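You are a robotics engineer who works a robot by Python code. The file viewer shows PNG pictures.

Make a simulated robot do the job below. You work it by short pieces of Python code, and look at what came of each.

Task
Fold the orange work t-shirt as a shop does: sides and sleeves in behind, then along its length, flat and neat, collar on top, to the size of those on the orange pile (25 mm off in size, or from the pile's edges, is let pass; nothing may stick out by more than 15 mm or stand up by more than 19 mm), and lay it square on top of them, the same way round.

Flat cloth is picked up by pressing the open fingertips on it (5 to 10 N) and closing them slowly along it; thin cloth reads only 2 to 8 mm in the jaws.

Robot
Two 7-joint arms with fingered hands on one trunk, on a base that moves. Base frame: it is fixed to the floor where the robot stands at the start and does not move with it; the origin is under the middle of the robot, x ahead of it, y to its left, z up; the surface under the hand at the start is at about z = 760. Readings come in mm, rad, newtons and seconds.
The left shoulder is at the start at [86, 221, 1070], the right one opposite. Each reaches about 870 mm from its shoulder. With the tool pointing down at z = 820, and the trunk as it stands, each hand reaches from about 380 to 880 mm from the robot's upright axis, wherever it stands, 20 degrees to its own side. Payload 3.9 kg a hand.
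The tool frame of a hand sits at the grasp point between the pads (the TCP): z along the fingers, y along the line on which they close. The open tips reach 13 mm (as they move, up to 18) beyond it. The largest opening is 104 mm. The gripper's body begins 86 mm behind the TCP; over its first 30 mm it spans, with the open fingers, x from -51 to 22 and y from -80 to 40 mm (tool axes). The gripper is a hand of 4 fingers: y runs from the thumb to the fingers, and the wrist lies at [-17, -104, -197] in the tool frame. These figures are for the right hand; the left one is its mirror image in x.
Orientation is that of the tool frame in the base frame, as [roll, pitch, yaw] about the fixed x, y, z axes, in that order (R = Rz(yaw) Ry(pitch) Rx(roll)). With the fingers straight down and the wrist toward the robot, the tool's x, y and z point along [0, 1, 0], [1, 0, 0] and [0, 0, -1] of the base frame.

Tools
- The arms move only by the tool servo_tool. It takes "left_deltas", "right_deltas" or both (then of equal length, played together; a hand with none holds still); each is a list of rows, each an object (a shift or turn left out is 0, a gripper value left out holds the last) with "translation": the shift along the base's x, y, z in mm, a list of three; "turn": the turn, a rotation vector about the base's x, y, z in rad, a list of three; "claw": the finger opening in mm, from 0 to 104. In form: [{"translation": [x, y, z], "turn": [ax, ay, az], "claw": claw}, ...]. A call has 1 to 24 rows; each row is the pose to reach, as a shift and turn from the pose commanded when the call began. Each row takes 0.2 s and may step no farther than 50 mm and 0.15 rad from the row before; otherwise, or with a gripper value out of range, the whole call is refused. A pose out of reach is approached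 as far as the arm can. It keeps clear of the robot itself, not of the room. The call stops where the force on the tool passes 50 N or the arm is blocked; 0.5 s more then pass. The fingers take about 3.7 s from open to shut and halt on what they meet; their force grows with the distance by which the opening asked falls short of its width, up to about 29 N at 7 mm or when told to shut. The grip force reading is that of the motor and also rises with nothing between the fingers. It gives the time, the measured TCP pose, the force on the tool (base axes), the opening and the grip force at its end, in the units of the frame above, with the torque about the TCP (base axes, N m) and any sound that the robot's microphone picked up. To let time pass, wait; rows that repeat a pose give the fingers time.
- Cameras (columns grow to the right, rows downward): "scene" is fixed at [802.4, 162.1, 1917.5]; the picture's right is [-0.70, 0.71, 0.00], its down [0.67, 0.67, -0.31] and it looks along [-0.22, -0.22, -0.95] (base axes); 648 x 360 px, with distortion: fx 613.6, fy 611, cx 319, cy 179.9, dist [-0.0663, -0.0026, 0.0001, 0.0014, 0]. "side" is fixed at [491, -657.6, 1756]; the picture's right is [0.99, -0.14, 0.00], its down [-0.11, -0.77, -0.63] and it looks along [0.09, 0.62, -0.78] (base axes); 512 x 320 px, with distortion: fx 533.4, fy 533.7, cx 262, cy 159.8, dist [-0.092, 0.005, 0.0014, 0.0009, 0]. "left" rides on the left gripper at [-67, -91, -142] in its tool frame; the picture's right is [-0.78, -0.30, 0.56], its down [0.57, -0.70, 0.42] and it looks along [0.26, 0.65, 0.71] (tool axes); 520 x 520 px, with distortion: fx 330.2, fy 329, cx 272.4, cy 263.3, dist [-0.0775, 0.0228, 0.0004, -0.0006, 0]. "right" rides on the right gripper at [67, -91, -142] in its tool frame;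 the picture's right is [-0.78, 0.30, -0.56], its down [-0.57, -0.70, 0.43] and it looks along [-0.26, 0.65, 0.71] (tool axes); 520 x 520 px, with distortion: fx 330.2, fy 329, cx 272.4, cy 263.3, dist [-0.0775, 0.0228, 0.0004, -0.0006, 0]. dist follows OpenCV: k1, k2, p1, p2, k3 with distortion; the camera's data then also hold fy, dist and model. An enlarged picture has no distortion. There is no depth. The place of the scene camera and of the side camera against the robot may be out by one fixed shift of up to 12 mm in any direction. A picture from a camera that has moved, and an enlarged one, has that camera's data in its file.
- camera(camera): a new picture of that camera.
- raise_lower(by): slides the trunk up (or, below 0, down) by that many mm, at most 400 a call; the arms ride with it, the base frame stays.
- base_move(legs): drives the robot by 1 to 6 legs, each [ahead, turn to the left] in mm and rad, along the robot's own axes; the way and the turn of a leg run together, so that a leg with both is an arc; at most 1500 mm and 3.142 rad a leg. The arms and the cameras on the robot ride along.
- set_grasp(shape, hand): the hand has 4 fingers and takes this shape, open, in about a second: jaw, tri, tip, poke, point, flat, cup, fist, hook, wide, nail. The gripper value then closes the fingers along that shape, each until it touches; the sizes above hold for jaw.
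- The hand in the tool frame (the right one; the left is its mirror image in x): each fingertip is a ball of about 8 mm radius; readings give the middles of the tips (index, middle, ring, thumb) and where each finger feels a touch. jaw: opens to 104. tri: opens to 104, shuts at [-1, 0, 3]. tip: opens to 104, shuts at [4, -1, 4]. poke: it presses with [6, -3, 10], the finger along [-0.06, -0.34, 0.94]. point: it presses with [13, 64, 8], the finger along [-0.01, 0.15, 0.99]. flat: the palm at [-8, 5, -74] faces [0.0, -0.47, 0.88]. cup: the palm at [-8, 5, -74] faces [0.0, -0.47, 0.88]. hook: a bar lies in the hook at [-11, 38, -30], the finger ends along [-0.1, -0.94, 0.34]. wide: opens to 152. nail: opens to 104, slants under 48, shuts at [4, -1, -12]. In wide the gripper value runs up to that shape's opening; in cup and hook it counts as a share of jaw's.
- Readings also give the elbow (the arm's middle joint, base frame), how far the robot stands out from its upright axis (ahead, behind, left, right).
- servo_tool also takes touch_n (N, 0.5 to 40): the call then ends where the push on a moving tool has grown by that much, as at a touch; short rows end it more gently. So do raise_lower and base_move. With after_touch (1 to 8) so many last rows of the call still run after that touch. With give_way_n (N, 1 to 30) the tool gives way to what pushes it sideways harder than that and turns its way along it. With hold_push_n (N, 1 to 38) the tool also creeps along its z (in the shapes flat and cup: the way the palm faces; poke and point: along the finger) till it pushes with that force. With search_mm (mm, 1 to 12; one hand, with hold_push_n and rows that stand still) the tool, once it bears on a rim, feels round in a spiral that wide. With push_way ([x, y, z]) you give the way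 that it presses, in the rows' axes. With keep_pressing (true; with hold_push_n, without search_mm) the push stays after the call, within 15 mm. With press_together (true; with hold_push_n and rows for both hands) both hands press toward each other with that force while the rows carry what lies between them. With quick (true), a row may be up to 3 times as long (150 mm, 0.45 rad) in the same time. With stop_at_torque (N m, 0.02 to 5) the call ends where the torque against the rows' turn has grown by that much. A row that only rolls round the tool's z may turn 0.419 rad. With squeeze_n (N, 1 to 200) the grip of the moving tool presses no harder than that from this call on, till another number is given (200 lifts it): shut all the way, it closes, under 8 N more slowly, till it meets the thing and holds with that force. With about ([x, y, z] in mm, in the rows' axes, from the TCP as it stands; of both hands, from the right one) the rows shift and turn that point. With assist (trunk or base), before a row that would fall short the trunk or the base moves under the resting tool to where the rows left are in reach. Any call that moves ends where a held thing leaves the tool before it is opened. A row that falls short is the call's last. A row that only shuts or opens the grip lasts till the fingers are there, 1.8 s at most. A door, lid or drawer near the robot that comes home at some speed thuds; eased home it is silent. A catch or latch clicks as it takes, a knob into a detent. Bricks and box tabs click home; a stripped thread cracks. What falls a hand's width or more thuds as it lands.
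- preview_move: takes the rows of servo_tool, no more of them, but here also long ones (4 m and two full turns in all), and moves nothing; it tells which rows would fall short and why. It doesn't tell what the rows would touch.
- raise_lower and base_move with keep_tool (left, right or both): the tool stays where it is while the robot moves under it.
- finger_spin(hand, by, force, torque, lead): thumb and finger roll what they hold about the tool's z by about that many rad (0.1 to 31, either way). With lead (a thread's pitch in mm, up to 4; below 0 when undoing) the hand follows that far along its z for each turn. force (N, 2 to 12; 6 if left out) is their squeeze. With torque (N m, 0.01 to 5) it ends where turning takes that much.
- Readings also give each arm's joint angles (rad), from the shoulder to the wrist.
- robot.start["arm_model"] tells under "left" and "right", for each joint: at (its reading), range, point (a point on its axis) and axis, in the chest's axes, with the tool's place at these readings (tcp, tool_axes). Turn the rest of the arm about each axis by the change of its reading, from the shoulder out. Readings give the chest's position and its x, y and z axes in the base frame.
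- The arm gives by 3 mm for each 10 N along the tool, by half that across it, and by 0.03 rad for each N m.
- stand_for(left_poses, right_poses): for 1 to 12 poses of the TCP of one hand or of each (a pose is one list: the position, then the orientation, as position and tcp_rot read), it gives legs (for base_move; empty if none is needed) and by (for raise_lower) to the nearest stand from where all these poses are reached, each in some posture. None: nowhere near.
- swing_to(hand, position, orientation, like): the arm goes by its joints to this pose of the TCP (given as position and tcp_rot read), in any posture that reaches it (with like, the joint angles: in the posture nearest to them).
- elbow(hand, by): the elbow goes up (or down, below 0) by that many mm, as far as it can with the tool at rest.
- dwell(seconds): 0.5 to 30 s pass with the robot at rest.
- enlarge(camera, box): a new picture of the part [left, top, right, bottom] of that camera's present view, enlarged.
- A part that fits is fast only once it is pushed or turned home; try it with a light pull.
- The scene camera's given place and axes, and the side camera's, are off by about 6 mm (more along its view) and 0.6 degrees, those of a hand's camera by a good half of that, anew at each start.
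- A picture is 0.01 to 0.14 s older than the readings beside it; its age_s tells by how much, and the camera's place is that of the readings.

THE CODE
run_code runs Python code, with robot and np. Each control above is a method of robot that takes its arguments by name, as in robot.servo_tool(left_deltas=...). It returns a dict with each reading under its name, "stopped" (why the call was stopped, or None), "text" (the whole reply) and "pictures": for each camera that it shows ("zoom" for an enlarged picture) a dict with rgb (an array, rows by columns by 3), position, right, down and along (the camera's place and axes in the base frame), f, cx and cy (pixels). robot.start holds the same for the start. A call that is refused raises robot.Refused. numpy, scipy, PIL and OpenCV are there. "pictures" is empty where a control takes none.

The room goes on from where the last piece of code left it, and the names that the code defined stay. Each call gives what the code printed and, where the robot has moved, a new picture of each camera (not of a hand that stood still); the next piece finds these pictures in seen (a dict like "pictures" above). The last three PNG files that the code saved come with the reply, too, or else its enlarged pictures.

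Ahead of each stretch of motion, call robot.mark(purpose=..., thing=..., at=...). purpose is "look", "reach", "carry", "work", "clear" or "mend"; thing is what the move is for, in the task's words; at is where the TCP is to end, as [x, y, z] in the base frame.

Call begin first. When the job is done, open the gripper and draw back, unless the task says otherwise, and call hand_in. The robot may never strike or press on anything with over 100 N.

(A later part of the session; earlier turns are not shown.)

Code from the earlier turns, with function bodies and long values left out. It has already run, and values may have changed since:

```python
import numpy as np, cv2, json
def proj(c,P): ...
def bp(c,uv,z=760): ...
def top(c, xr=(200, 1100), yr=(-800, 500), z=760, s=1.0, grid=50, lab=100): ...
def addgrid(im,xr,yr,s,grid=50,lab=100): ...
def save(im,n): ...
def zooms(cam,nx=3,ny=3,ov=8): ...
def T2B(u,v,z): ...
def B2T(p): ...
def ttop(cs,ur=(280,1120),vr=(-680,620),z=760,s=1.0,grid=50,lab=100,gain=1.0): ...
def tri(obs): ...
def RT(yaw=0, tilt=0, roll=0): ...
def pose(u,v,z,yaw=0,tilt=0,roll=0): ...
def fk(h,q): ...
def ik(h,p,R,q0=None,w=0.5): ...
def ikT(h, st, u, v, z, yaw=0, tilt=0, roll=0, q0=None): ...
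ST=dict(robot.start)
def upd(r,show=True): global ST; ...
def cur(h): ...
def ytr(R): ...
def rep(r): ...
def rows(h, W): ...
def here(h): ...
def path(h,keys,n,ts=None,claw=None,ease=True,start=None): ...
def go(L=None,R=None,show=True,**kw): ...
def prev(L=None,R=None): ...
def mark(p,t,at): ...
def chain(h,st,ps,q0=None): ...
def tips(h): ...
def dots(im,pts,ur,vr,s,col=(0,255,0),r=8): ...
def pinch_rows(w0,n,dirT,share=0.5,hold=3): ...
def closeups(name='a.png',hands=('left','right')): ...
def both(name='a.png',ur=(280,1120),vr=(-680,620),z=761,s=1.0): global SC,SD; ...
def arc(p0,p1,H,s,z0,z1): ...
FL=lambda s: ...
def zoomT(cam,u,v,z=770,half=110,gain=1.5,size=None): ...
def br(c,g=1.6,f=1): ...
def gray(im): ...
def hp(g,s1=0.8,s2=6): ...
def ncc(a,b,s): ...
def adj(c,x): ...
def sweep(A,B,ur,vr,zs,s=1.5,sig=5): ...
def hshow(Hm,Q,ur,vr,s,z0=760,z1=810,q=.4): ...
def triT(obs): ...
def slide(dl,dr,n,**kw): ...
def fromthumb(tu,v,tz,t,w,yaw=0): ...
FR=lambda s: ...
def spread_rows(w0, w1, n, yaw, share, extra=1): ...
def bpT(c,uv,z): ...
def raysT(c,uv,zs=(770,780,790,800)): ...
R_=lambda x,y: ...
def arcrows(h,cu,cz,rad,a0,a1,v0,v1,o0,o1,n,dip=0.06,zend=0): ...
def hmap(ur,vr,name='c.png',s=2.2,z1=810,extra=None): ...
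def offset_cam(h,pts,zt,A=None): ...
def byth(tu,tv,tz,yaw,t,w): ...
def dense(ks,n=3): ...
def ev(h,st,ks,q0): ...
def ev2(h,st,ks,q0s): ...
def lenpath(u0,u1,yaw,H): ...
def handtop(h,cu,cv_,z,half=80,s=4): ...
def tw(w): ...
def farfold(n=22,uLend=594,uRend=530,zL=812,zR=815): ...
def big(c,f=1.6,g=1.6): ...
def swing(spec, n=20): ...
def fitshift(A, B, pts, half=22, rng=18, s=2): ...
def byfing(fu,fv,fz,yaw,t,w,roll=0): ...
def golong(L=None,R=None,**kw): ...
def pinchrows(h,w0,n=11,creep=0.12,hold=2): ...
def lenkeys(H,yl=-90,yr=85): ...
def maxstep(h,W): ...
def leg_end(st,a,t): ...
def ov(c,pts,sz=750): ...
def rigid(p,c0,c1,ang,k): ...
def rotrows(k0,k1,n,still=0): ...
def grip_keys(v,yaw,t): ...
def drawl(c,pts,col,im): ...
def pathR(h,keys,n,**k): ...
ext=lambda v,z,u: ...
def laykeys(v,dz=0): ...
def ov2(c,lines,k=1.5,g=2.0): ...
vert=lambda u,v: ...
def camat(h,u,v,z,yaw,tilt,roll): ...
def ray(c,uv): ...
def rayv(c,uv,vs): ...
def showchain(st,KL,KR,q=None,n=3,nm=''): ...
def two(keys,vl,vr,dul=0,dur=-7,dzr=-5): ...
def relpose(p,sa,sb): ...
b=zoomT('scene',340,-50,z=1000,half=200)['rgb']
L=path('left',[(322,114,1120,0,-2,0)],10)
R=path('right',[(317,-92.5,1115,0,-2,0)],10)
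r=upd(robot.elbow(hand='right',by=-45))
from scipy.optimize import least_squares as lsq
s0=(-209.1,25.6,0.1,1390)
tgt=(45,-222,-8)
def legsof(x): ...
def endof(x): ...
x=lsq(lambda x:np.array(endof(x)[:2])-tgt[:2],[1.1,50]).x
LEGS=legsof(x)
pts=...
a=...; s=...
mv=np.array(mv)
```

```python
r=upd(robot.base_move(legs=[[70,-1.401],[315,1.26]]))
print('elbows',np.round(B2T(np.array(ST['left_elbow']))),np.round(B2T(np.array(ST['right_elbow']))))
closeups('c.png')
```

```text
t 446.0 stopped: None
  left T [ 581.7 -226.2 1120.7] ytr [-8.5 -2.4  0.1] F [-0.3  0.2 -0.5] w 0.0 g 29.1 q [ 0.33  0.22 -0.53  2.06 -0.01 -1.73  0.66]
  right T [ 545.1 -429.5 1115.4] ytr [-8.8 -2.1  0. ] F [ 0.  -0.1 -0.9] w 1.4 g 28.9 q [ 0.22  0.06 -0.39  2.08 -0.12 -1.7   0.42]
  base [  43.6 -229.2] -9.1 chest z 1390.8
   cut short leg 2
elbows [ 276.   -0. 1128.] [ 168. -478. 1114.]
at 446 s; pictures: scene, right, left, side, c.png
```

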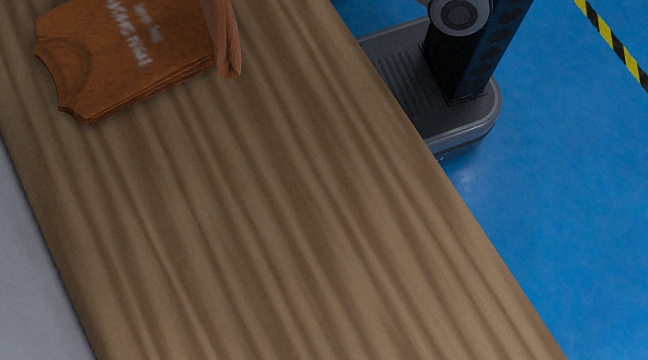

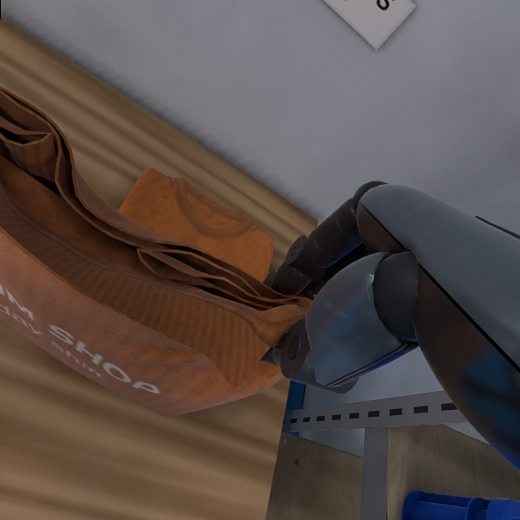

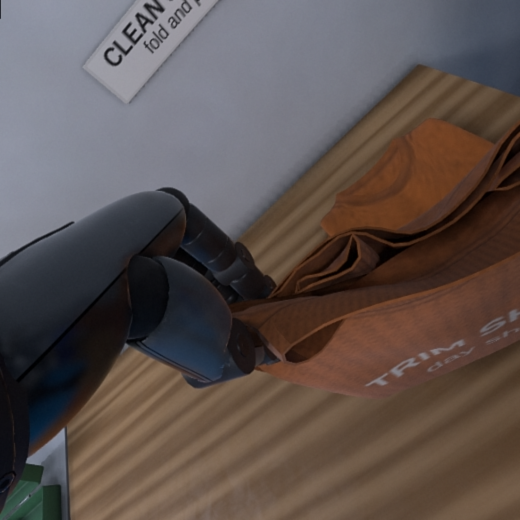

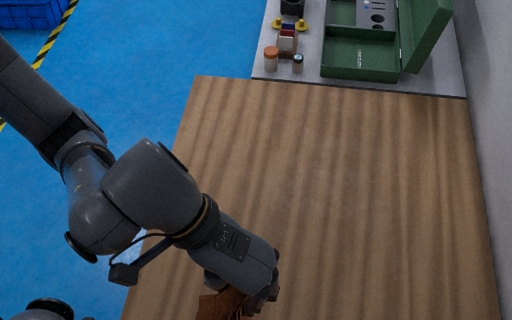

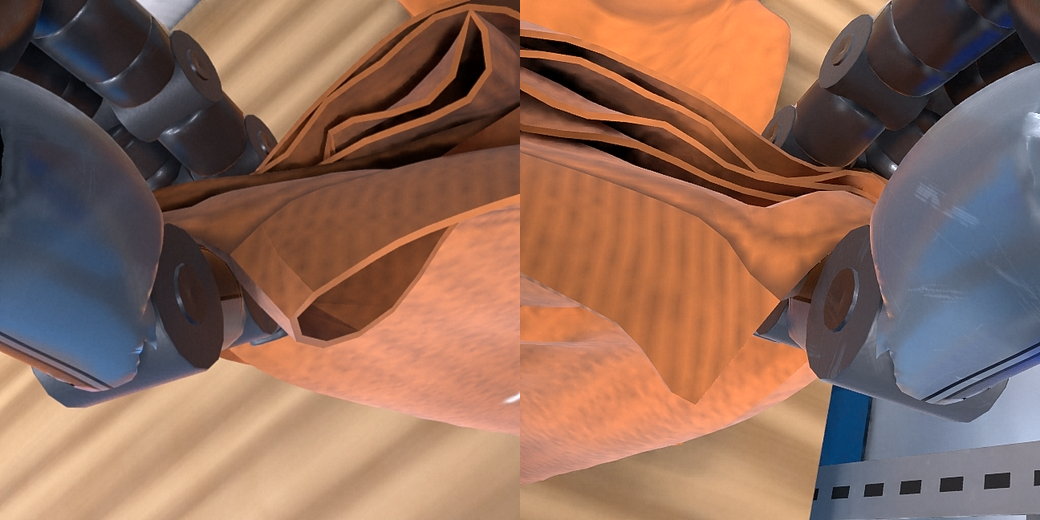

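```python
print(r['text'][:1500]);print(np.round(ST['left_fingertips'],1).tolist(),np.round(ST['right_fingertips'],1).tolist())
PL_=zoomT('left',880,-446,z=790,half=170);PR_=zoomT('right',880,-446,z=790,half=170)
ur,vr=(760,980),(-640,-260)
save(np.vstack([ttop([PL_],ur,vr,792,3,grid=20,gain=1.7),ttop([PR_],ur,vr,786,3,grid=20,gain=1.7)]),'a.png')
save(np.clip(np.hstack([cv2.resize(PL_['rgb'],None,fx=1.5,fy=1.5),cv2.resize(PR_['rgb'],None,fx=1.5,fy=1.5)])*1.7,0,255).astype(np.uint8),'b.png')
```

```text
time_s: 446.0
left_position: [501.4, -371.7, 1120.7]
left_tcp_rot: [-3.1, -0.002, 1.155]
left_force: [-0.2, 0.3, -0.5]
left_moment: [-0.09, -0.04, -0.02]
left_gripper_width: 0.0
left_grasp_force: 29.1
left_shape: jaw
left_fingertips: [[-7.3, 7.0, 5.2], [11.1, 8.5, 5.8], [28.9, 0.5, 0.1], [5.1, -10.3, 0.8]]
left_joint angles: [0.326, 0.215, -0.534, 2.059, -0.01, -1.728, 0.663]
left_elbow: [266.0, -73.0, 1127.8]
right_position: [412.5, -558.1, 1115.4]
right_tcp_rot: [-3.105, 0.0, 1.15]
right_force: [0.0, -0.1, -0.9]
right_moment: [0.06, -0.05, 0.0]
right_gripper_width: 1.4
right_grasp_force: 28.9
right_shape: jaw
right_fingertips: [[7.4, 6.3, 4.8], [-10.7, 11.2, 3.6], [-30.2, 2.2, 0.8], [-3.4, -10.1, 2.0]]
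right_joint angles: [0.216, 0.061, -0.393, 2.079, -0.124, -1.695, 0.424]
right_elbow: [36.0, -504.9, 1114.2]
trunk travel left (down, up): [-843.0, 97.0]
robot x, y, heading: [-18.4, -232.6, -0.426]
stands out: [580.0, 240.0, 330.0, 290.0]
chest position: [-17.2, -232.8, 1390.8]
chest axes: [[0.911, -0.4125, -0.0004], [0.4125, 0.911, -0.0002], [0.0005, 0.0, 1.0]]
cut short: leg 2
[[-7.3, 7.0, 5.2], [11.1, 8.5, 5.8], [28.9, 0.5, 0.1], [5.1, -10.3, 0.8]] [[7.4, 6.3, 4.8], [-10.7, 11.2, 3.6], [-30.2, 2.2, 0.8], [-3.4, -10.1, 2.0]]
at 447 s; pictures: a.png, b.png
```

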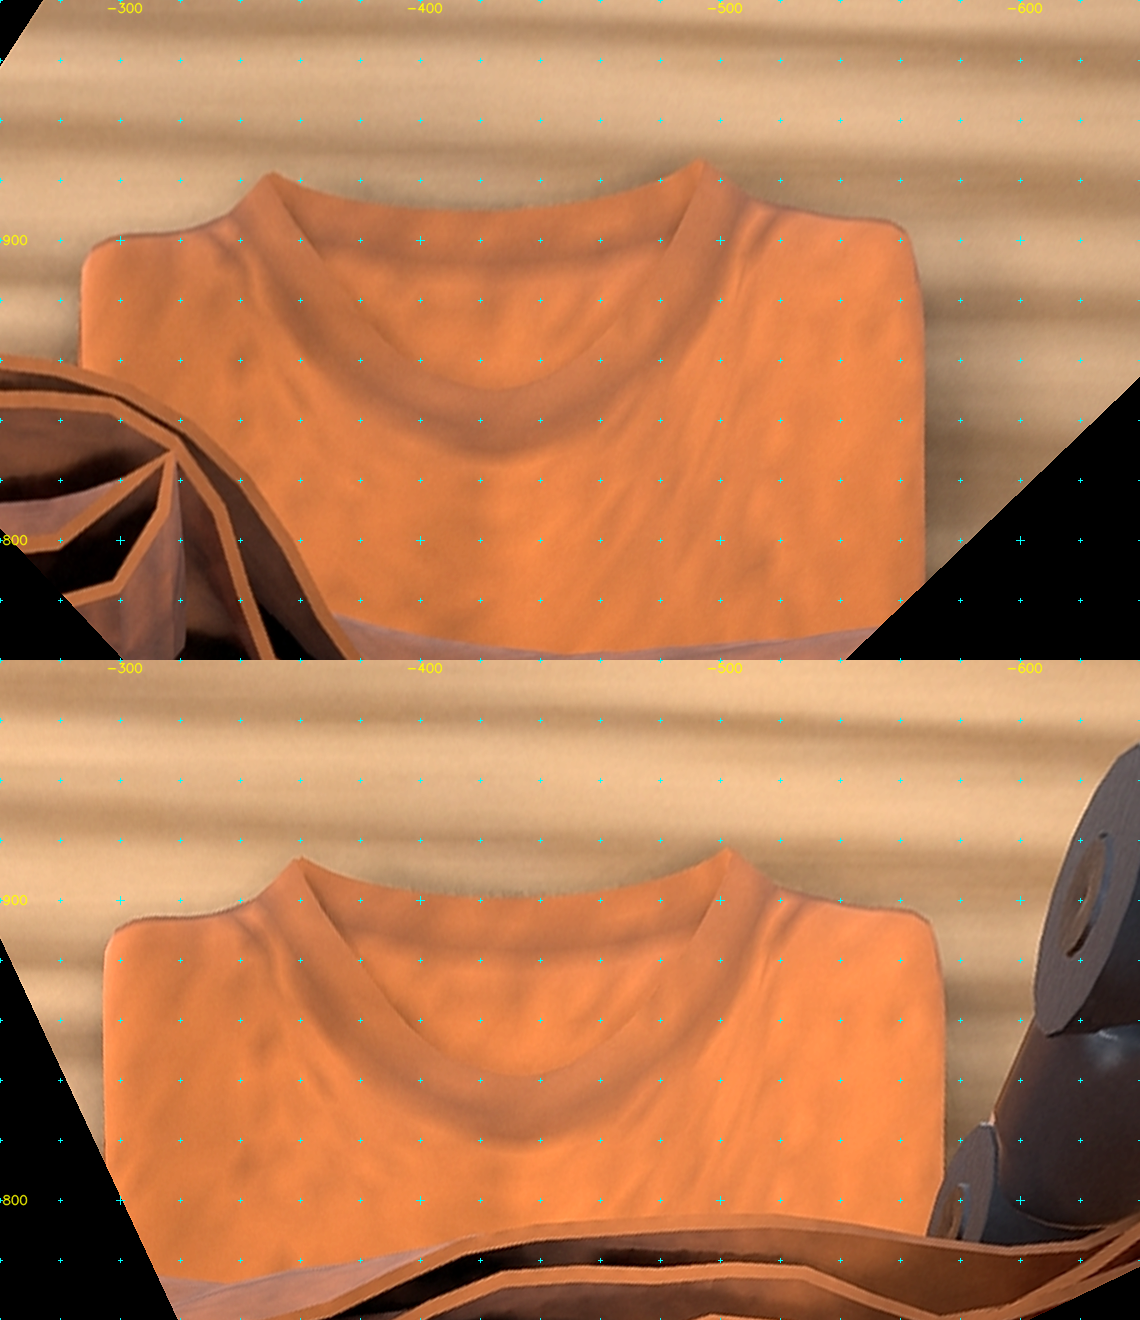

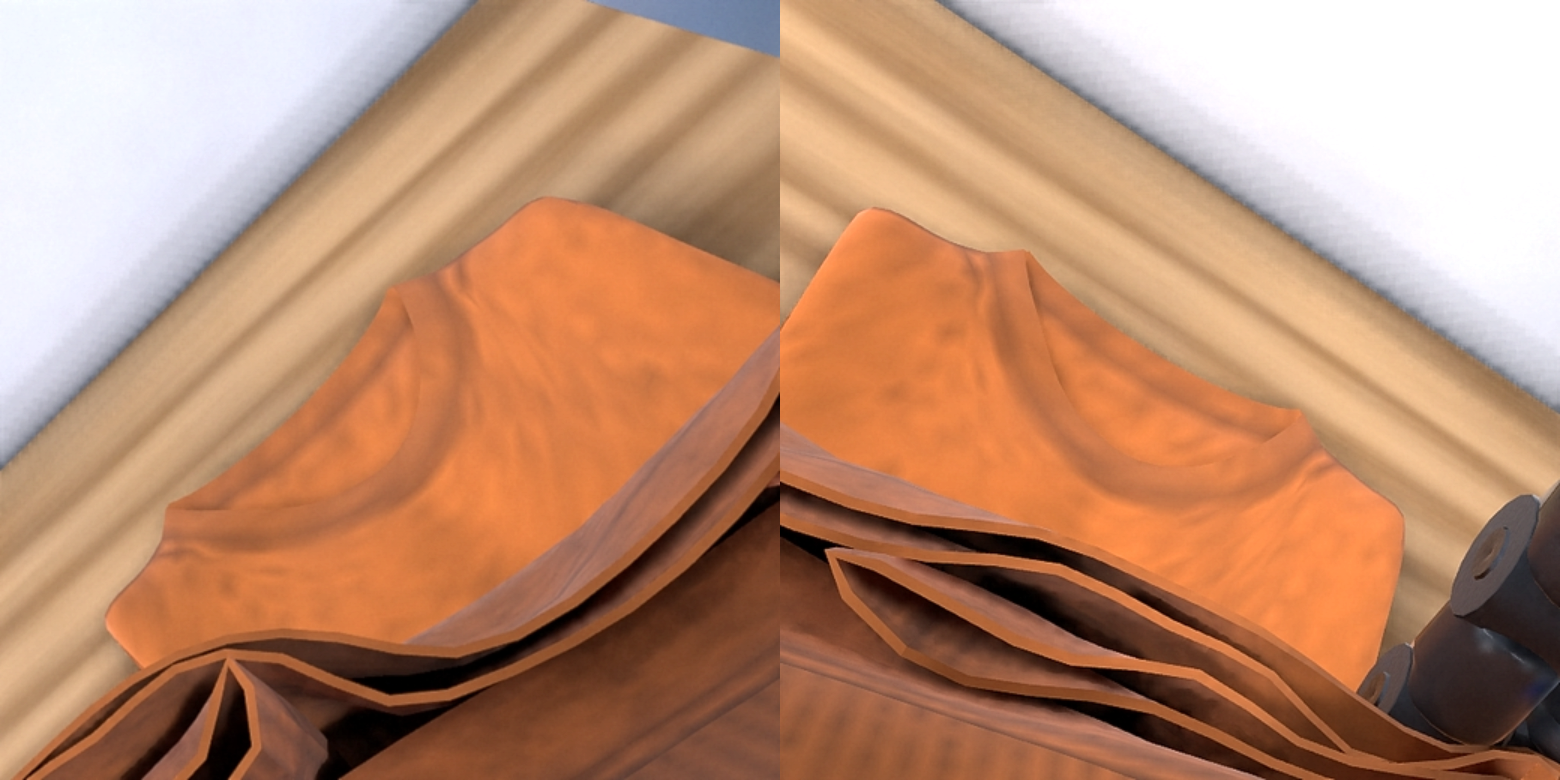

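```python
zs=zoomT('scene',590,-200,z=850,half=70)
save(np.clip(cv2.resize(zs['rgb'],None,fx=1.6,fy=1.6)*1.8,0,255).astype(np.uint8),'a.png')
for z in(800,815,830,845):
    print(z,np.round(proj(zs,T2B(585,-200,z))*1.6))
PS=zoomT('scene',900,-440,z=790,half=120)
save(np.clip(np.hstack([cv2.resize(PS['rgb'],None,fx=1.6,fy=1.6)])*1.8,0,255).astype(np.uint8),'b.png')
def frombp(c,u,v,z): return proj(c,T2B(u,v,z))
for nm,a,b,s_ in(('tipL',(922.5,-350.5),(914,-360),(928,-361)),('tipR',(926.5,-493),(917,-503),(931,-509.5)),('neck',(850,-428),(841.5,-435),(849,-440))):
    oa=(PL_,frombp(PL_,*a,792));ob=(PR_,frombp(PR_,*b,786));oc=(PS,frombp(PS,*s_,790))
    print(nm,'L+R',triT([oa,ob]),'L+S',triT([oa,oc]),'R+S',triT([ob,oc]))
```

```text
800 [568. 375.]
815 [561. 348.]
830 [554. 321.]
845 [546. 292.]
tipL L+R (array([ 996. , -362.4,  705. ]), [array([3.1, 4.2]), array([ 3.5, -4.7])]) L+S (array([ 924.8, -353.7,  794.2]), [array([ 0.3, -6.2]), array([6. , 3.7])]) R+S (array([ 926.9, -363.7,  777.9]), [array([ 7.4, -2.2]), array([7.2, 3.7])])
tipR L+R (array([1006.8, -533.2,  697.8]), [array([3.4, 4.7]), array([ 3.5, -4.6])]) L+S (array([ 927.2, -496.8,  797.1]), [array([ 1.6, -9.2]), array([7.2, 6.3])]) R+S (array([ 929.7, -510.8,  779. ]), [array([ 8.3, -2.1]), array([8. , 5.8])])
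neck L+R (array([ 893.4, -446.7,  727.3]), [array([3.8, 5. ]), array([ 3.9, -5.2])]) L+S (array([ 846.2, -428.3,  801. ]), [array([ 0.7, -5.5]), array([4.4, 3.1])]) R+S (array([ 846.8, -438.8,  784.9]), [array([ 7. , -2.2]), array([6.3, 3.6])])
at 447 s; pictures: a.png, b.png
```

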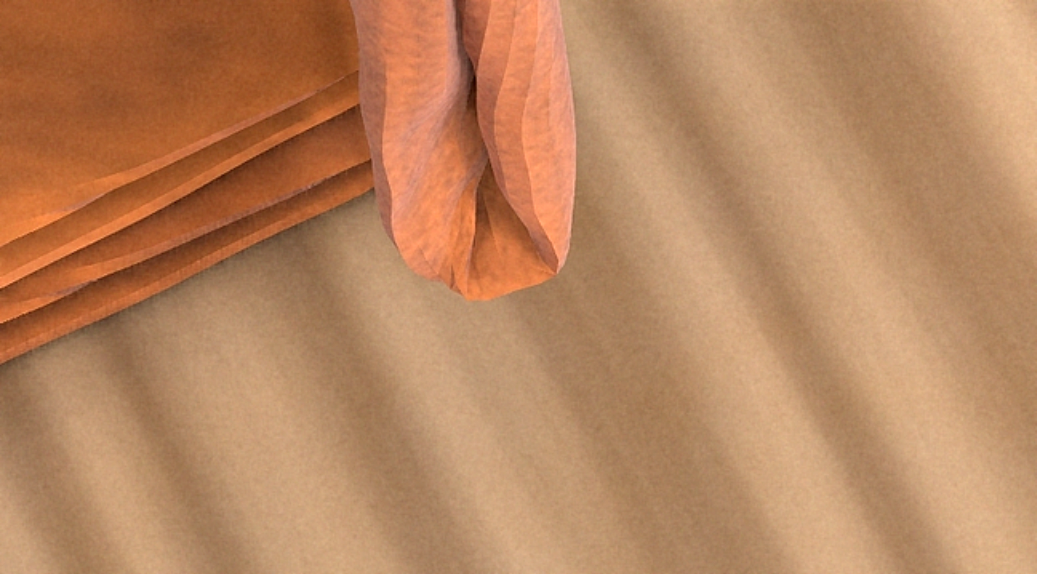

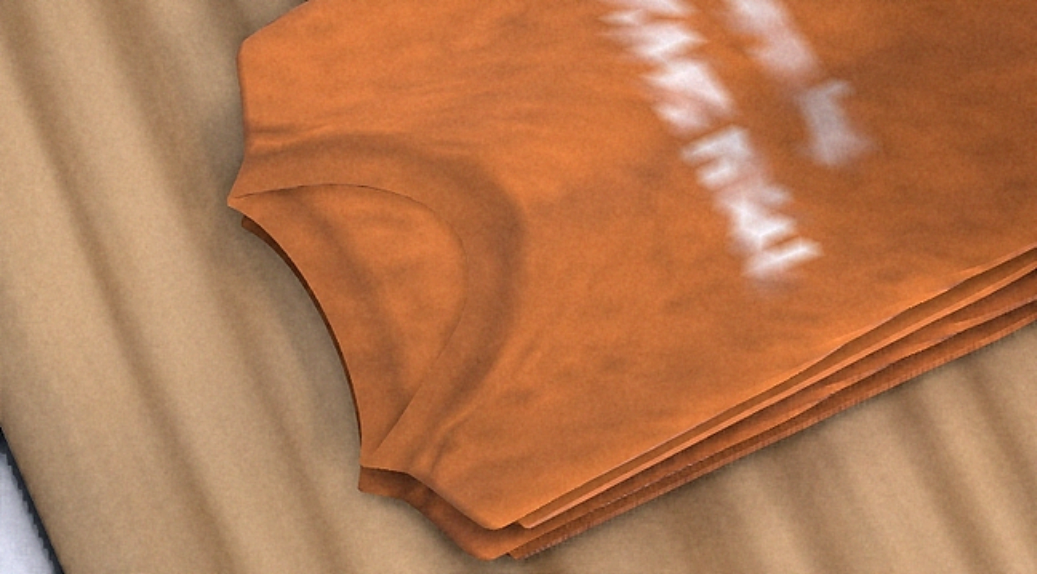

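```python
print(here('left'),here('right'))
print([k for k in ST.keys()])
```

```text
[ 5.81710702e+02 -2.26220045e+02  1.12070000e+03 -8.51860575e+00
 -2.38307874e+00  1.14690749e-01] [ 5.45147484e+02 -4.29471862e+02  1.11540000e+03 -8.80985356e+00
 -2.09660461e+00  7.95138670e-16]
['stopped', 'text', 'time_s', 'left_position', 'left_tcp_rot', 'left_force', 'left_moment', 'left_gripper_width', 'left_grasp_force', 'left_shape', 'left_fingertips', 'left_joint angles', 'left_elbow', 'right_position', 'right_tcp_rot', 'right_force', 'right_moment', 'right_gripper_width', 'right_grasp_force', 'right_shape', 'right_fingertips', 'right_joint angles', 'right_elbow', 'trunk travel left (down, up)', 'robot x, y, heading', 'stands out', 'chest position', 'chest axes', 'pictures', 'arm_model', "left joints allow a turn about the tool's z of", "right joints allow a turn about the tool's z of", 'left_mean force', 'right_mean force', 'stopped in row 6 (left hand)', 'stopped in row 4 (right hand)', 'left_touch', 'stopped in row 2 (right hand)', 'stopped in row 10 (right hand)', 'right_touch', 'left_still pressing with', 'cut short']
at 447 s; pictures: none, as the robot has not moved
```

```python
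from PIL import Image
ims={}
for c in ['scene','side','left','right']:
    ims[c]=robot.camera(camera=c)['pictures'][c]
a=np.zeros((520+360,1160,3),np.uint8)
a[:360,:648]=ims['scene']['rgb'];a[:320,648:]=ims['side']['rgb'];a[360:,:520]=ims['left']['rgb'];a[360:,520:1040]=ims['right']['rgb']
Image.fromarray(a).save('now.png')
```

```text
at 447 s; pictures: now.png
```

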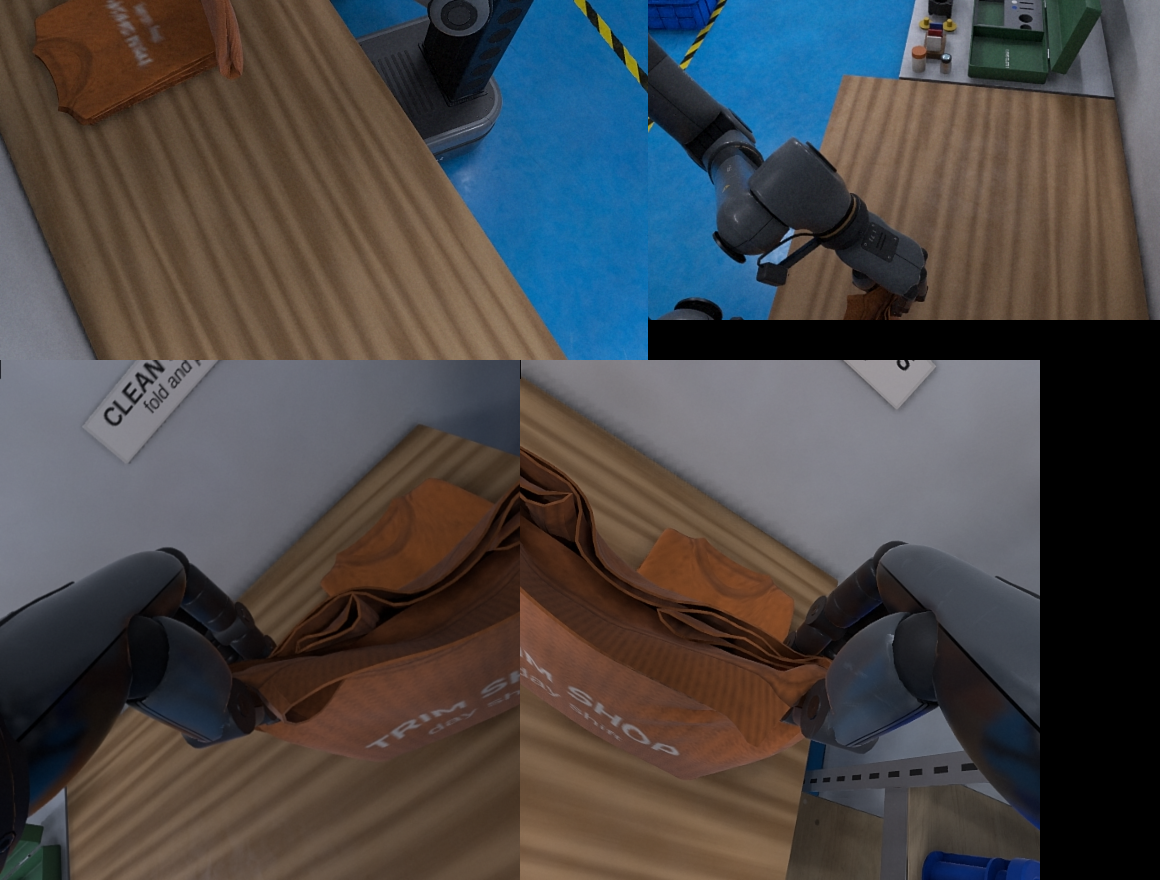

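```python
VL,VR=-328.,-534.5
KL=[(556,-305,1116,-2,-1,0),(548,VL,1100,0,0,0),(550,VL,1066,0,0,0)]
KR=[(541,-511,1111,-2,-1,0),(541,VR,1095,0,0,0),(543,VR,1061,0,0,0)]
ts=[0.5,0.75,1.0]
L=path('left',KL,14,ts=ts);R=path('right',KR,14,ts=ts)
print(maxstep('left',L),maxstep('right',R))
print([round(np.linalg.norm(np.array(a[:3])-np.array(b[:3])),1) for a,b in zip(L,R)])
r=prev(L,R)
st=(43.6,-229.2,-9.1,1390.8)
q=showchain(st,[tuple(here('left'))]+KL,[tuple(here('right'))]+KR)
```

```text
(np.float64(13.42857782629569), 0.01891309110873405) (np.float64(13.218319400346783), 0.019536644737107218)
[np.float64(206.5), np.float64(206.5), np.float64(206.5), np.float64(206.5), np.float64(206.5), np.float64(206.6), np.float64(206.6), np.float64(206.6), np.float64(206.7), np.float64(206.7), np.float64(206.7), np.float64(206.7), np.float64(206.7), np.float64(206.7)]
every row is in reach
left fingertips at the last pose, as now bent (base frame): [[448.0, -470.0, 1061.0], [455.0, -453.0, 1060.0], [451.0, -434.0, 1066.0], [435.0, -455.0, 1064.0]]
right fingertips at the last pose, as now bent (base frame): [[390.0, -653.0, 1057.0], [390.0, -672.0, 1057.0], [376.0, -688.0, 1060.0], [372.0, -658.0, 1059.0]]
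 left err 0.0 [0.28, 0.23, 0.26, 0.35] q [ 0.35  0.06 -0.81  1.81 -0.27 -1.66  1.01] elbow [ 265.  -50. 1125.] min v -311
 right err 0.0 [0.32, 0.38, 0.41, 0.47] q [ 0.09  0.19 -0.14  2.05  0.17 -1.45  0.1 ] elbow [ 125. -519. 1110.] min v -551
at 447 s; pictures: scene, side
```

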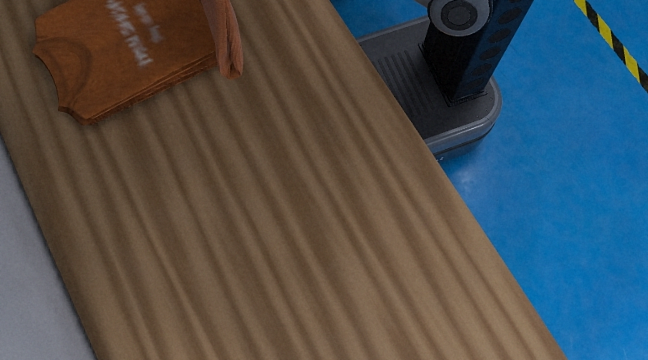

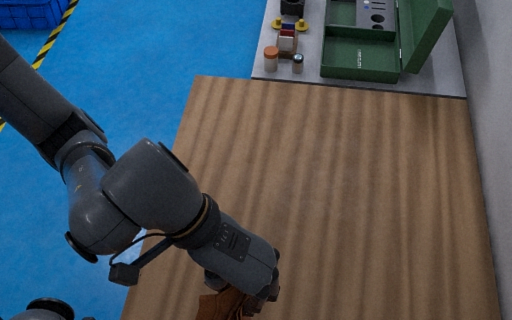

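```python
KL=[(554,-305,1116,-2,-1,0),(543,VL,1100,0,0,0),(542,VL,1074,0,0,0)]
KR=[(539,-511,1111,-2,-1,0),(536,VR,1095,0,0,0),(535,VR,1069,0,0,0)]
ts=[0.52,0.8,1.0]
L=path('left',KL,14,ts=ts);R=path('right',KR,14,ts=ts)
mark('carry','folded orange t-shirt to the orange pile',(855,VL,820))
r=go(L,R)
print(B2T(ST['right_elbow']),ST['left_fingertips'],ST['right_fingertips'])
z=robot.enlarge(camera='scene',box=[20,0,290,150])['pictures']['zoom']
save(np.clip(z['rgb']*1.6,0,255).astype(np.uint8),'a.png')
```

```text
t 450.9 stopped: None
  left T [ 541.3 -328.3 1073.7] ytr [-0.1 -0.2  0.1] F [-0.5 -0.1 -0.4] w 0.0 g 29.2 q [ 0.46  0.22 -0.92  1.89 -0.1  -1.73  1.18]
  right T [ 534.5 -533.4 1069.7] ytr [-0.1 -0.1  0. ] F [-0.2 -0.3 -0.5] w 1.4 g 29.0 q [ 0.07  0.32 -0.2   2.11  0.24 -1.45  0.21]
  base [  43.6 -229.2] -9.1 chest z 1389.9
   left joints allow a turn about the tool's z of [4.538, -0.524]
   right joints allow a turn about the tool's z of [0.349, -3.84]
[ 114.608106   -552.33415795 1116.        ] [[-7.3, 7.0, 5.2], [11.1, 8.5, 5.8], [28.9, 0.5, 0.1], [5.1, -10.3, 0.8]] [[7.4, 6.3, 4.8], [-10.7, 11.2, 3.6], [-30.2, 2.2, 0.8], [-3.4, -10.1, 2.0]]
at 451 s; pictures: scene, right, left, side, a.png
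```

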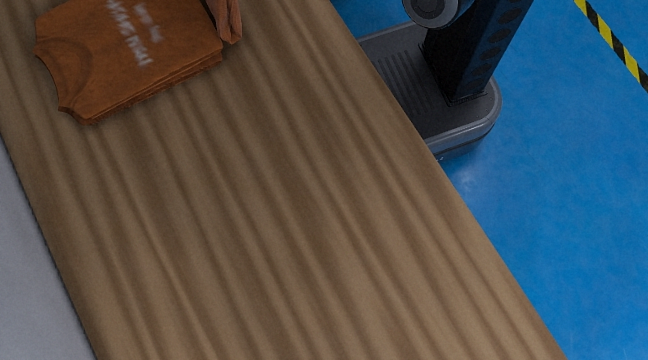

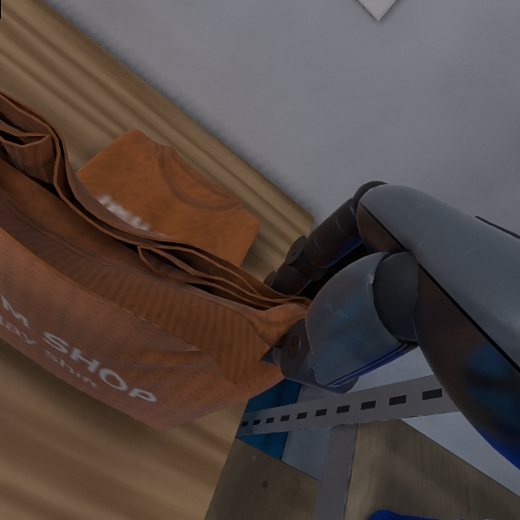

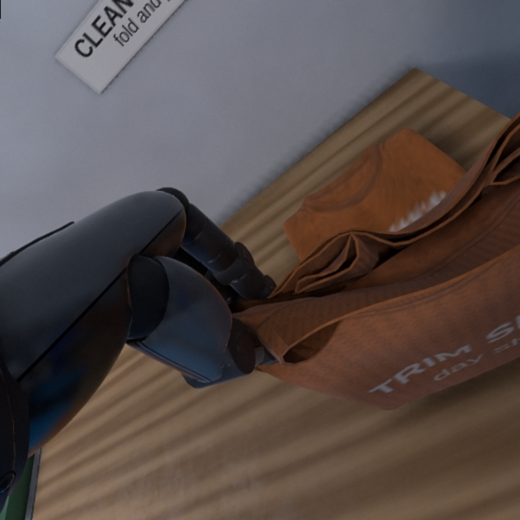

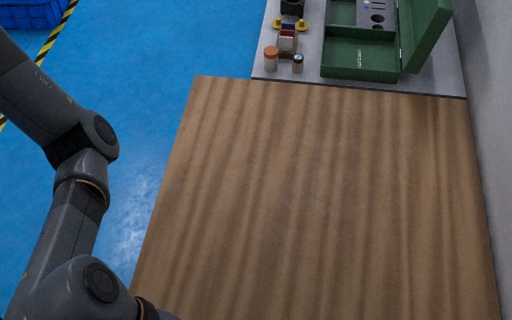

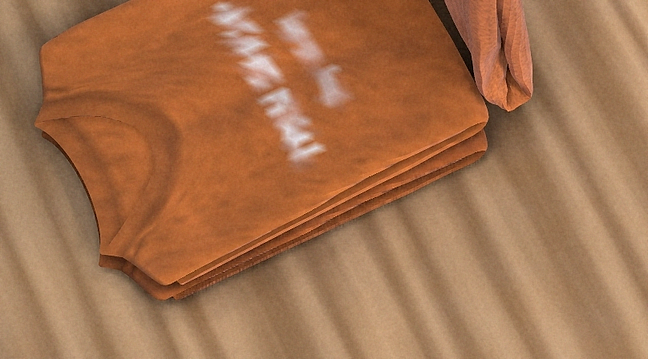

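```python
A=[robot.enlarge(camera='scene',box=b)['pictures']['zoom'] for b in ([150,0,280,72],[150,40,280,112],[20,0,160,78],[20,60,160,138],[100,0,230,72],[100,50,230,122])]
save(ttop(A,(480,960),(-620,-260),790,2.0,grid=20,gain=1.6),'a.png')
save(np.clip(A[0]['rgb']*1.6,0,255).astype(np.uint8),'b.png')
```

```text
at 451 s; pictures: a.png, b.png
```

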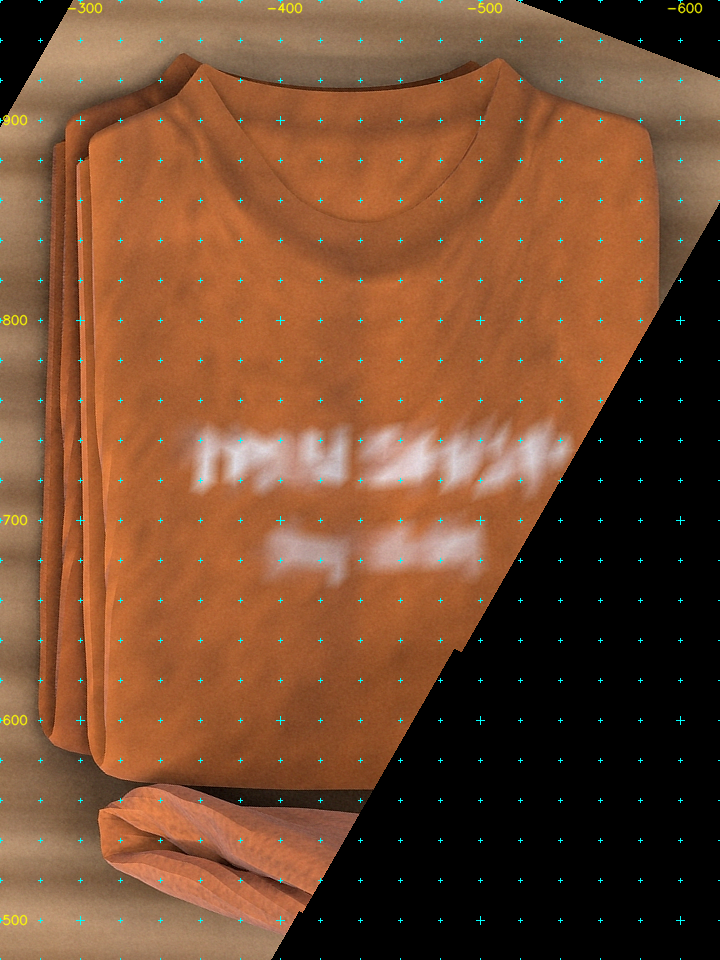

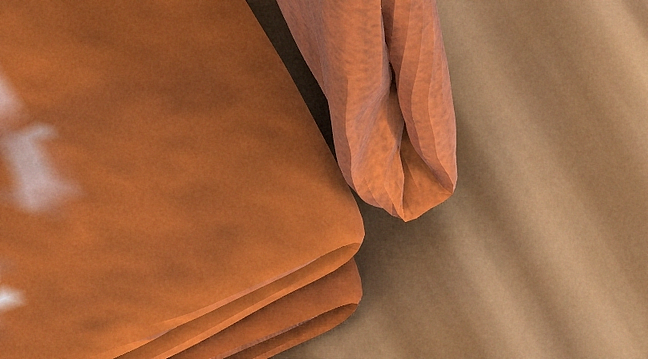

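```python
VL,VR=-326.,-532.0
st0=(43.6,-229.2,-9.1,1390.)
K1=[(545,1073,0),(640,1045,-5),(715,1003,-10)]
KL,KR=two(K1,VL,VR)
q1=showchain(st0,KL,KR,nm='A')
for (a,t) in [(205,0.0),(205,0.1),(205,0.159),(170,0.0)]:
  for cz in (1290,1250):
    st1=leg_end(st0,a,t)
    print('--- leg',a,t,np.round(st1,1),cz)
    # keep tool while base moves
    q={h:q1[h] for h in q1}
    for f in np.linspace(0,1,6)[1:]:
        s=leg_end(st0,a*f,t*f)
        for h,K in(('left',KL),('right',KR)):
            o=chain(h,s,[K[-1]],q[h]);q[h]=o[-1][2]
    for f in np.linspace(0,1,4)[1:]:
        s=st1[:3]+(1390+(cz-1390)*f,)
        for h,K in(('left',KL),('right',KR)):
            o=chain(h,s,[K[-1]],q[h]);q[h]=o[-1][2]
    K2=[(715,1003,-10),(790,935,-18),(835,870,-30),(856,820,-36),(925,830,-18),(925,900,-15)]
    a2,b2=two(K2,VL,VR)
    showchain(st1[:3]+(cz,),a2,b2,q=q,nm='C')
```

```text
A left err 0.0 [0.29, 0.48, 0.51] q [ 0.85  0.11 -0.74  1.02  0.27 -1.3   0.98] elbow [ 382.  -81. 1214.] min v -309
A right err 0.0 [0.42, 0.63, 0.65] q [ 0.7   0.25 -0.28  1.07  0.36 -1.21  0.17] elbow [ 291. -531. 1196.] min v -552
--- leg 205 0.0 [ 246.  -261.6   -9.1 1390. ] 1290
C left err 0.0 [0.08, 0.29, 0.45, 0.4, 0.44, 0.55] q [ 0.87  0.15 -0.68  0.99  0.37 -1.33  0.88] elbow [ 591. -105. 1121.] min v -309
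C right err 0.1 [0.24, 0.37, 0.48, 0.31, 0.49, 0.84] q [ 0.9   0.44 -0.78  1.    0.76 -1.14  0.42] elbow [ 522. -597. 1147.] min v -597
--- leg 205 0.0 [ 246.  -261.6   -9.1 1390. ] 1250
C left err 0.0 [0.05, 0.29, 0.43, 0.57, 0.61, 0.64] q [ 0.97  0.32 -0.89  1.13  0.61 -1.37  1.01] elbow [ 617.  -72. 1112.] min v -309
C right err 0.0 [0.12, 0.27, 0.37, 0.56, 0.57, 0.63] q [ 0.83  0.23 -0.33  1.02  0.4  -1.35  0.23] elbow [ 520. -552. 1082.] min v -577
--- leg 205 0.1 [ 247.3 -251.5   -3.4 1390. ] 1290
C left err 16.8 [0.11, 0.33, 0.38, 0.32, 0.32, 0.05] q [ 1.41 -0.24 -2.52  0.08  2.43 -0.94  0.71] elbow [ 573. -192. 1199.] min v -317
C right err 0.0 [0.24, 0.35, 0.43, 0.61, 0.66, 0.7] q [ 0.69  0.31 -0.26  1.09  0.39 -1.3   0.22] elbow [ 519. -546. 1097.] min v -573
--- leg 205 0.1 [ 247.3 -251.5   -3.4 1390. ] 1250
C left err 0.0 [0.05, 0.29, 0.46, 0.3, 0.37, 0.57] q [ 1.13  0.17 -1.05  0.93  0.73 -1.27  1.01] elbow [ 609.  -81. 1140.] min v -309
C right err 0.0 [0.12, 0.25, 0.33, 0.47, 0.69, 0.6] q [ 0.7   0.33 -0.23  1.17  0.39 -1.4   0.22] elbow [ 522. -551. 1062.] min v -575
--- leg 205 0.159 [ 247.7 -245.4    0.  1390. ] 1290
C left err 27.8 [0.13, 0.36, 0.29, 0.26, 0.25, 0.05] q [ 1.33 -0.31 -0.63  0.08  0.47 -0.97  0.73] elbow [ 564. -189. 1223.] min v -310
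C right err 0.0 [0.23, 0.35, 0.41, 0.56, 0.72, 0.68] q [ 0.61  0.36 -0.19  1.17  0.39 -1.33  0.21] elbow [ 519. -545. 1088.] min v -570
--- leg 205 0.159 [ 247.7 -245.4    0.  1390. ] 1250
C left err 13.3 [0.05, 0.29, 0.38, 0.27, 0.27, 0.05] q [ 1.42 -0.35  0.7   0.08 -0.76 -1.05  0.64] elbow [ 580. -176. 1205.] min v -313
C right err 0.0 [0.12, 0.24, 0.31, 0.44, 0.73, 0.58] q [ 0.63  0.39 -0.17  1.25  0.4  -1.43  0.22] elbow [ 523. -550. 1053.] min v -574
--- leg 170 0.0 [ 211.5 -256.1   -9.1 1390. ] 1290
C left err 19.1 [0.13, 0.35, 0.48, 0.33, 0.33, 0.19] q [ 1.1  -0.21  0.22  0.44 -0.35 -1.12  0.57] elbow [ 554. -193. 1174.] min v -309
C right err 29.4 [0.27, 0.42, 0.58, 0.33, 0.33, 0.64] q [ 1.27  0.43 -1.54  0.68  1.5  -0.83  0.4 ] elbow [ 535. -563. 1227.] min v -573
--- leg 170 0.0 [ 211.5 -256.1   -9.1 1390. ] 1250
C left err 4.6 [0.05, 0.28, 0.45, 0.33, 0.33, 0.15] q [ 1.08 -0.25  0.29  0.59 -0.41 -1.25  0.51] elbow [ 548. -200. 1130.] min v -310
C right err 14.8 [0.16, 0.32, 0.47, 0.33, 0.33, 0.81] q [ 1.32  0.54 -1.52  0.85  1.47 -0.89  0.48] elbow [ 532. -589. 1210.] min v -589
at 451 s; pictures: none, as the robot has not moved
```

```python
K1=[(590,1062,-2),(645,1036,-6),(712,990,-11)]
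KL,KR=two(K1,VL,VR)
L=path('left',KL,14,ts=[.27,.6,1]);R=path('right',KR,14,ts=[.27,.6,1])
print(maxstep('left',L),maxstep('right',R))
r=prev(L,R)
if 'every row is in reach' in r['text']:
    r=go(L,R)
    print(B2T(ST['right_elbow']),ST['left_fingertips'],ST['right_fingertips'])
    A=[robot.enlarge(camera='scene',box=b)['pictures']['zoom'] for b in ([150,0,280,72],[150,40,280,112],[20,0,160,78],[20,60,160,138],[100,0,230,72],[100,50,230,122])]
    save(ttop(A,(480,960),(-620,-260),790,2.0,grid=20,gain=1.6),'a.png')
    z=robot.enlarge(camera='scene',box=[100,0,280,100])['pictures']['zoom']
    save(np.clip(z['rgb']*1.6,0,255).astype(np.uint8),'b.png')
```

```text
(np.float64(17.0808051197742), 0.02074017334292015) (np.float64(17.061499429748565), 0.020584474371049304)
every row is in reach
left fingertips at the last pose, as now bent (base frame): [[605.0, -511.0, 984.0], [611.0, -494.0, 983.0], [608.0, -474.0, 991.0], [592.0, -496.0, 991.0]]
right fingertips at the last pose, as now bent (base frame): [[546.0, -694.0, 979.0], [546.0, -713.0, 979.0], [533.0, -729.0, 983.0], [529.0, -700.0, 984.0]]
t 454.2 stopped: None
  left T [ 712.6 -326.   989.9] ytr [  0.2 -10.7  -0.2] F [-0.1 -1.2 -0.4] w 0.0 g 28.6 q [ 0.88  0.16 -0.86  1.02  0.38 -1.26  1.05]
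  right T [ 705.3 -533.   984.9] ytr [  0.2 -10.8  -0. ] F [-0.2  0.3 -0.8] w 1.4 g 29.0 q [ 0.7   0.25 -0.29  1.05  0.36 -1.2   0.16]
  base [  43.6 -229.2] -9.1 chest z 1390.7
   left joints allow a turn about the tool's z of [1.222, -0.524]
   right joints allow a turn about the tool's z of [0.524, -0.698]
[ 290.29184771 -530.19114775 1194.1       ] [[-7.3, 7.0, 5.2], [11.1, 8.5, 5.8], [28.9, 0.5, 0.1], [5.1, -10.3, 0.8]] [[6.7, 6.4, 2.8], [-11.1, 10.1, 4.4], [-30.2, 2.2, 0.8], [-3.4, -10.1, 2.0]]
at 455 s; pictures: scene, right, left, side, a.png, b.png
```

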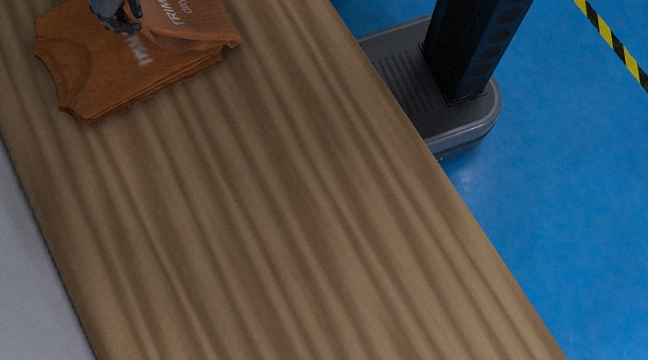

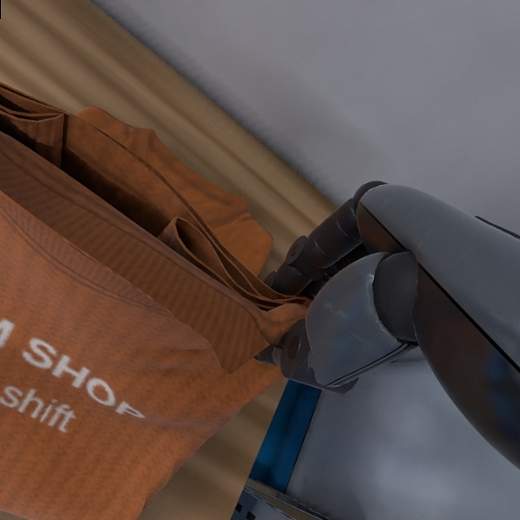

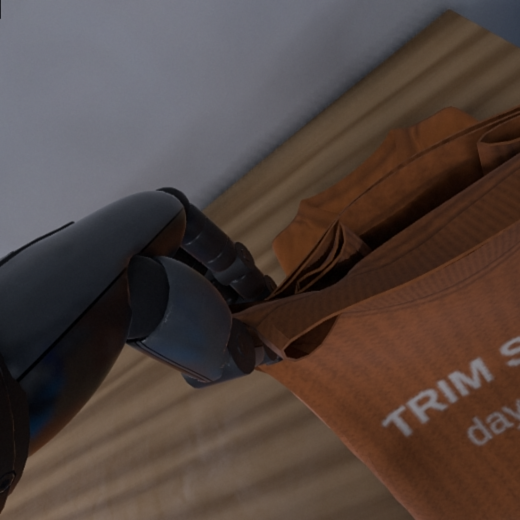

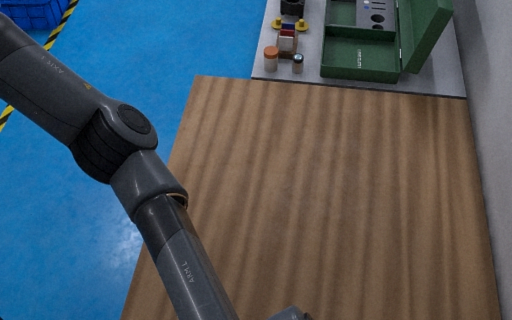

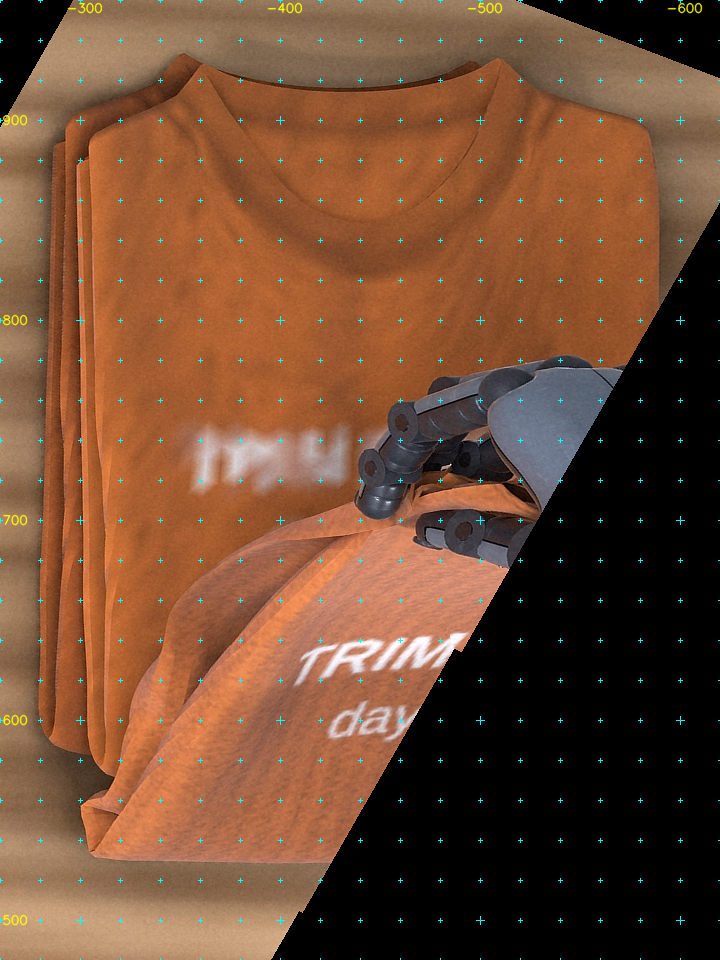

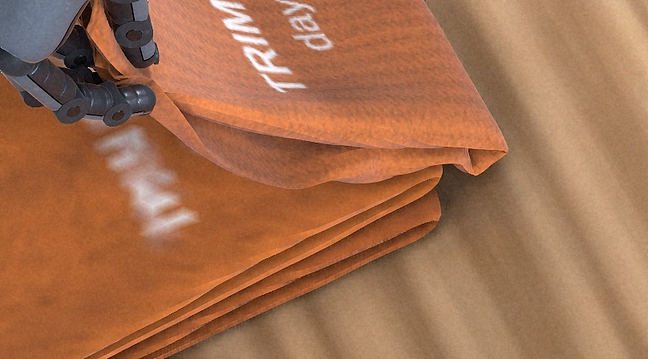

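```python
print(ST['stands out'])
r=upd(robot.base_move(legs=[[205,0.0]],keep_tool='both'))
print(r['text'][:300])
print(B2T(ST['right_elbow']),B2T(ST['left_elbow']),ST['left_fingertips'],ST['right_fingertips'])
```

```text
[760.0, 240.0, 300.0, 330.0]
t 459.9 stopped: None
  left T [ 715.1 -327.3  990.4] ytr [  0.3 -10.7   0. ] F [-0.2 -0.7 -0.4] w 0.0 g 28.9 q [ 0.39  0.37 -0.98  1.89  0.09 -1.63  1.27]
  right T [ 707.9 -534.4  985.4] ytr [ -0.1 -11.    0.1] F [-0.2 -0.1 -0.5] w 1.4 g 28.6 q [ 0.02  0.28 -0.31  1.98  0.17 -1.45  0.25]
  base [ 250.2 -262.3] -9.4 chest z 1389.9
time_s: 459.9
left_position: [603.4, -504.4, 990.4]
left_tcp_rot: [-2.955, 0.0, 1.309]
left_force: [-0.4, -0.6, -0.4]
left_moment: [0.0, -0.05, 0.02]
left_gripper_width: 0.0
left_grasp_force: 28.9
left_shape: jaw
left_fingertips: [[-7.3, 7.0, 5.2], [11.1, 8.5, 5.8], [28.9, 0.5, 0.1], [5.1, -10.3, 0.
[ 305.86336141 -568.54147971 1110.1       ] [ 498.63680991   -3.65264325 1140.2       ] [[-7.3, 7.0, 5.2], [11.1, 8.5, 5.8], [28.9, 0.5, 0.1], [5.1, -10.3, 0.8]] [[6.7, 6.4, 2.8], [-11.1, 10.1, 4.4], [-30.2, 2.2, 0.8], [-3.4, -10.1, 2.0]]
at 460 s; pictures: scene, side
```

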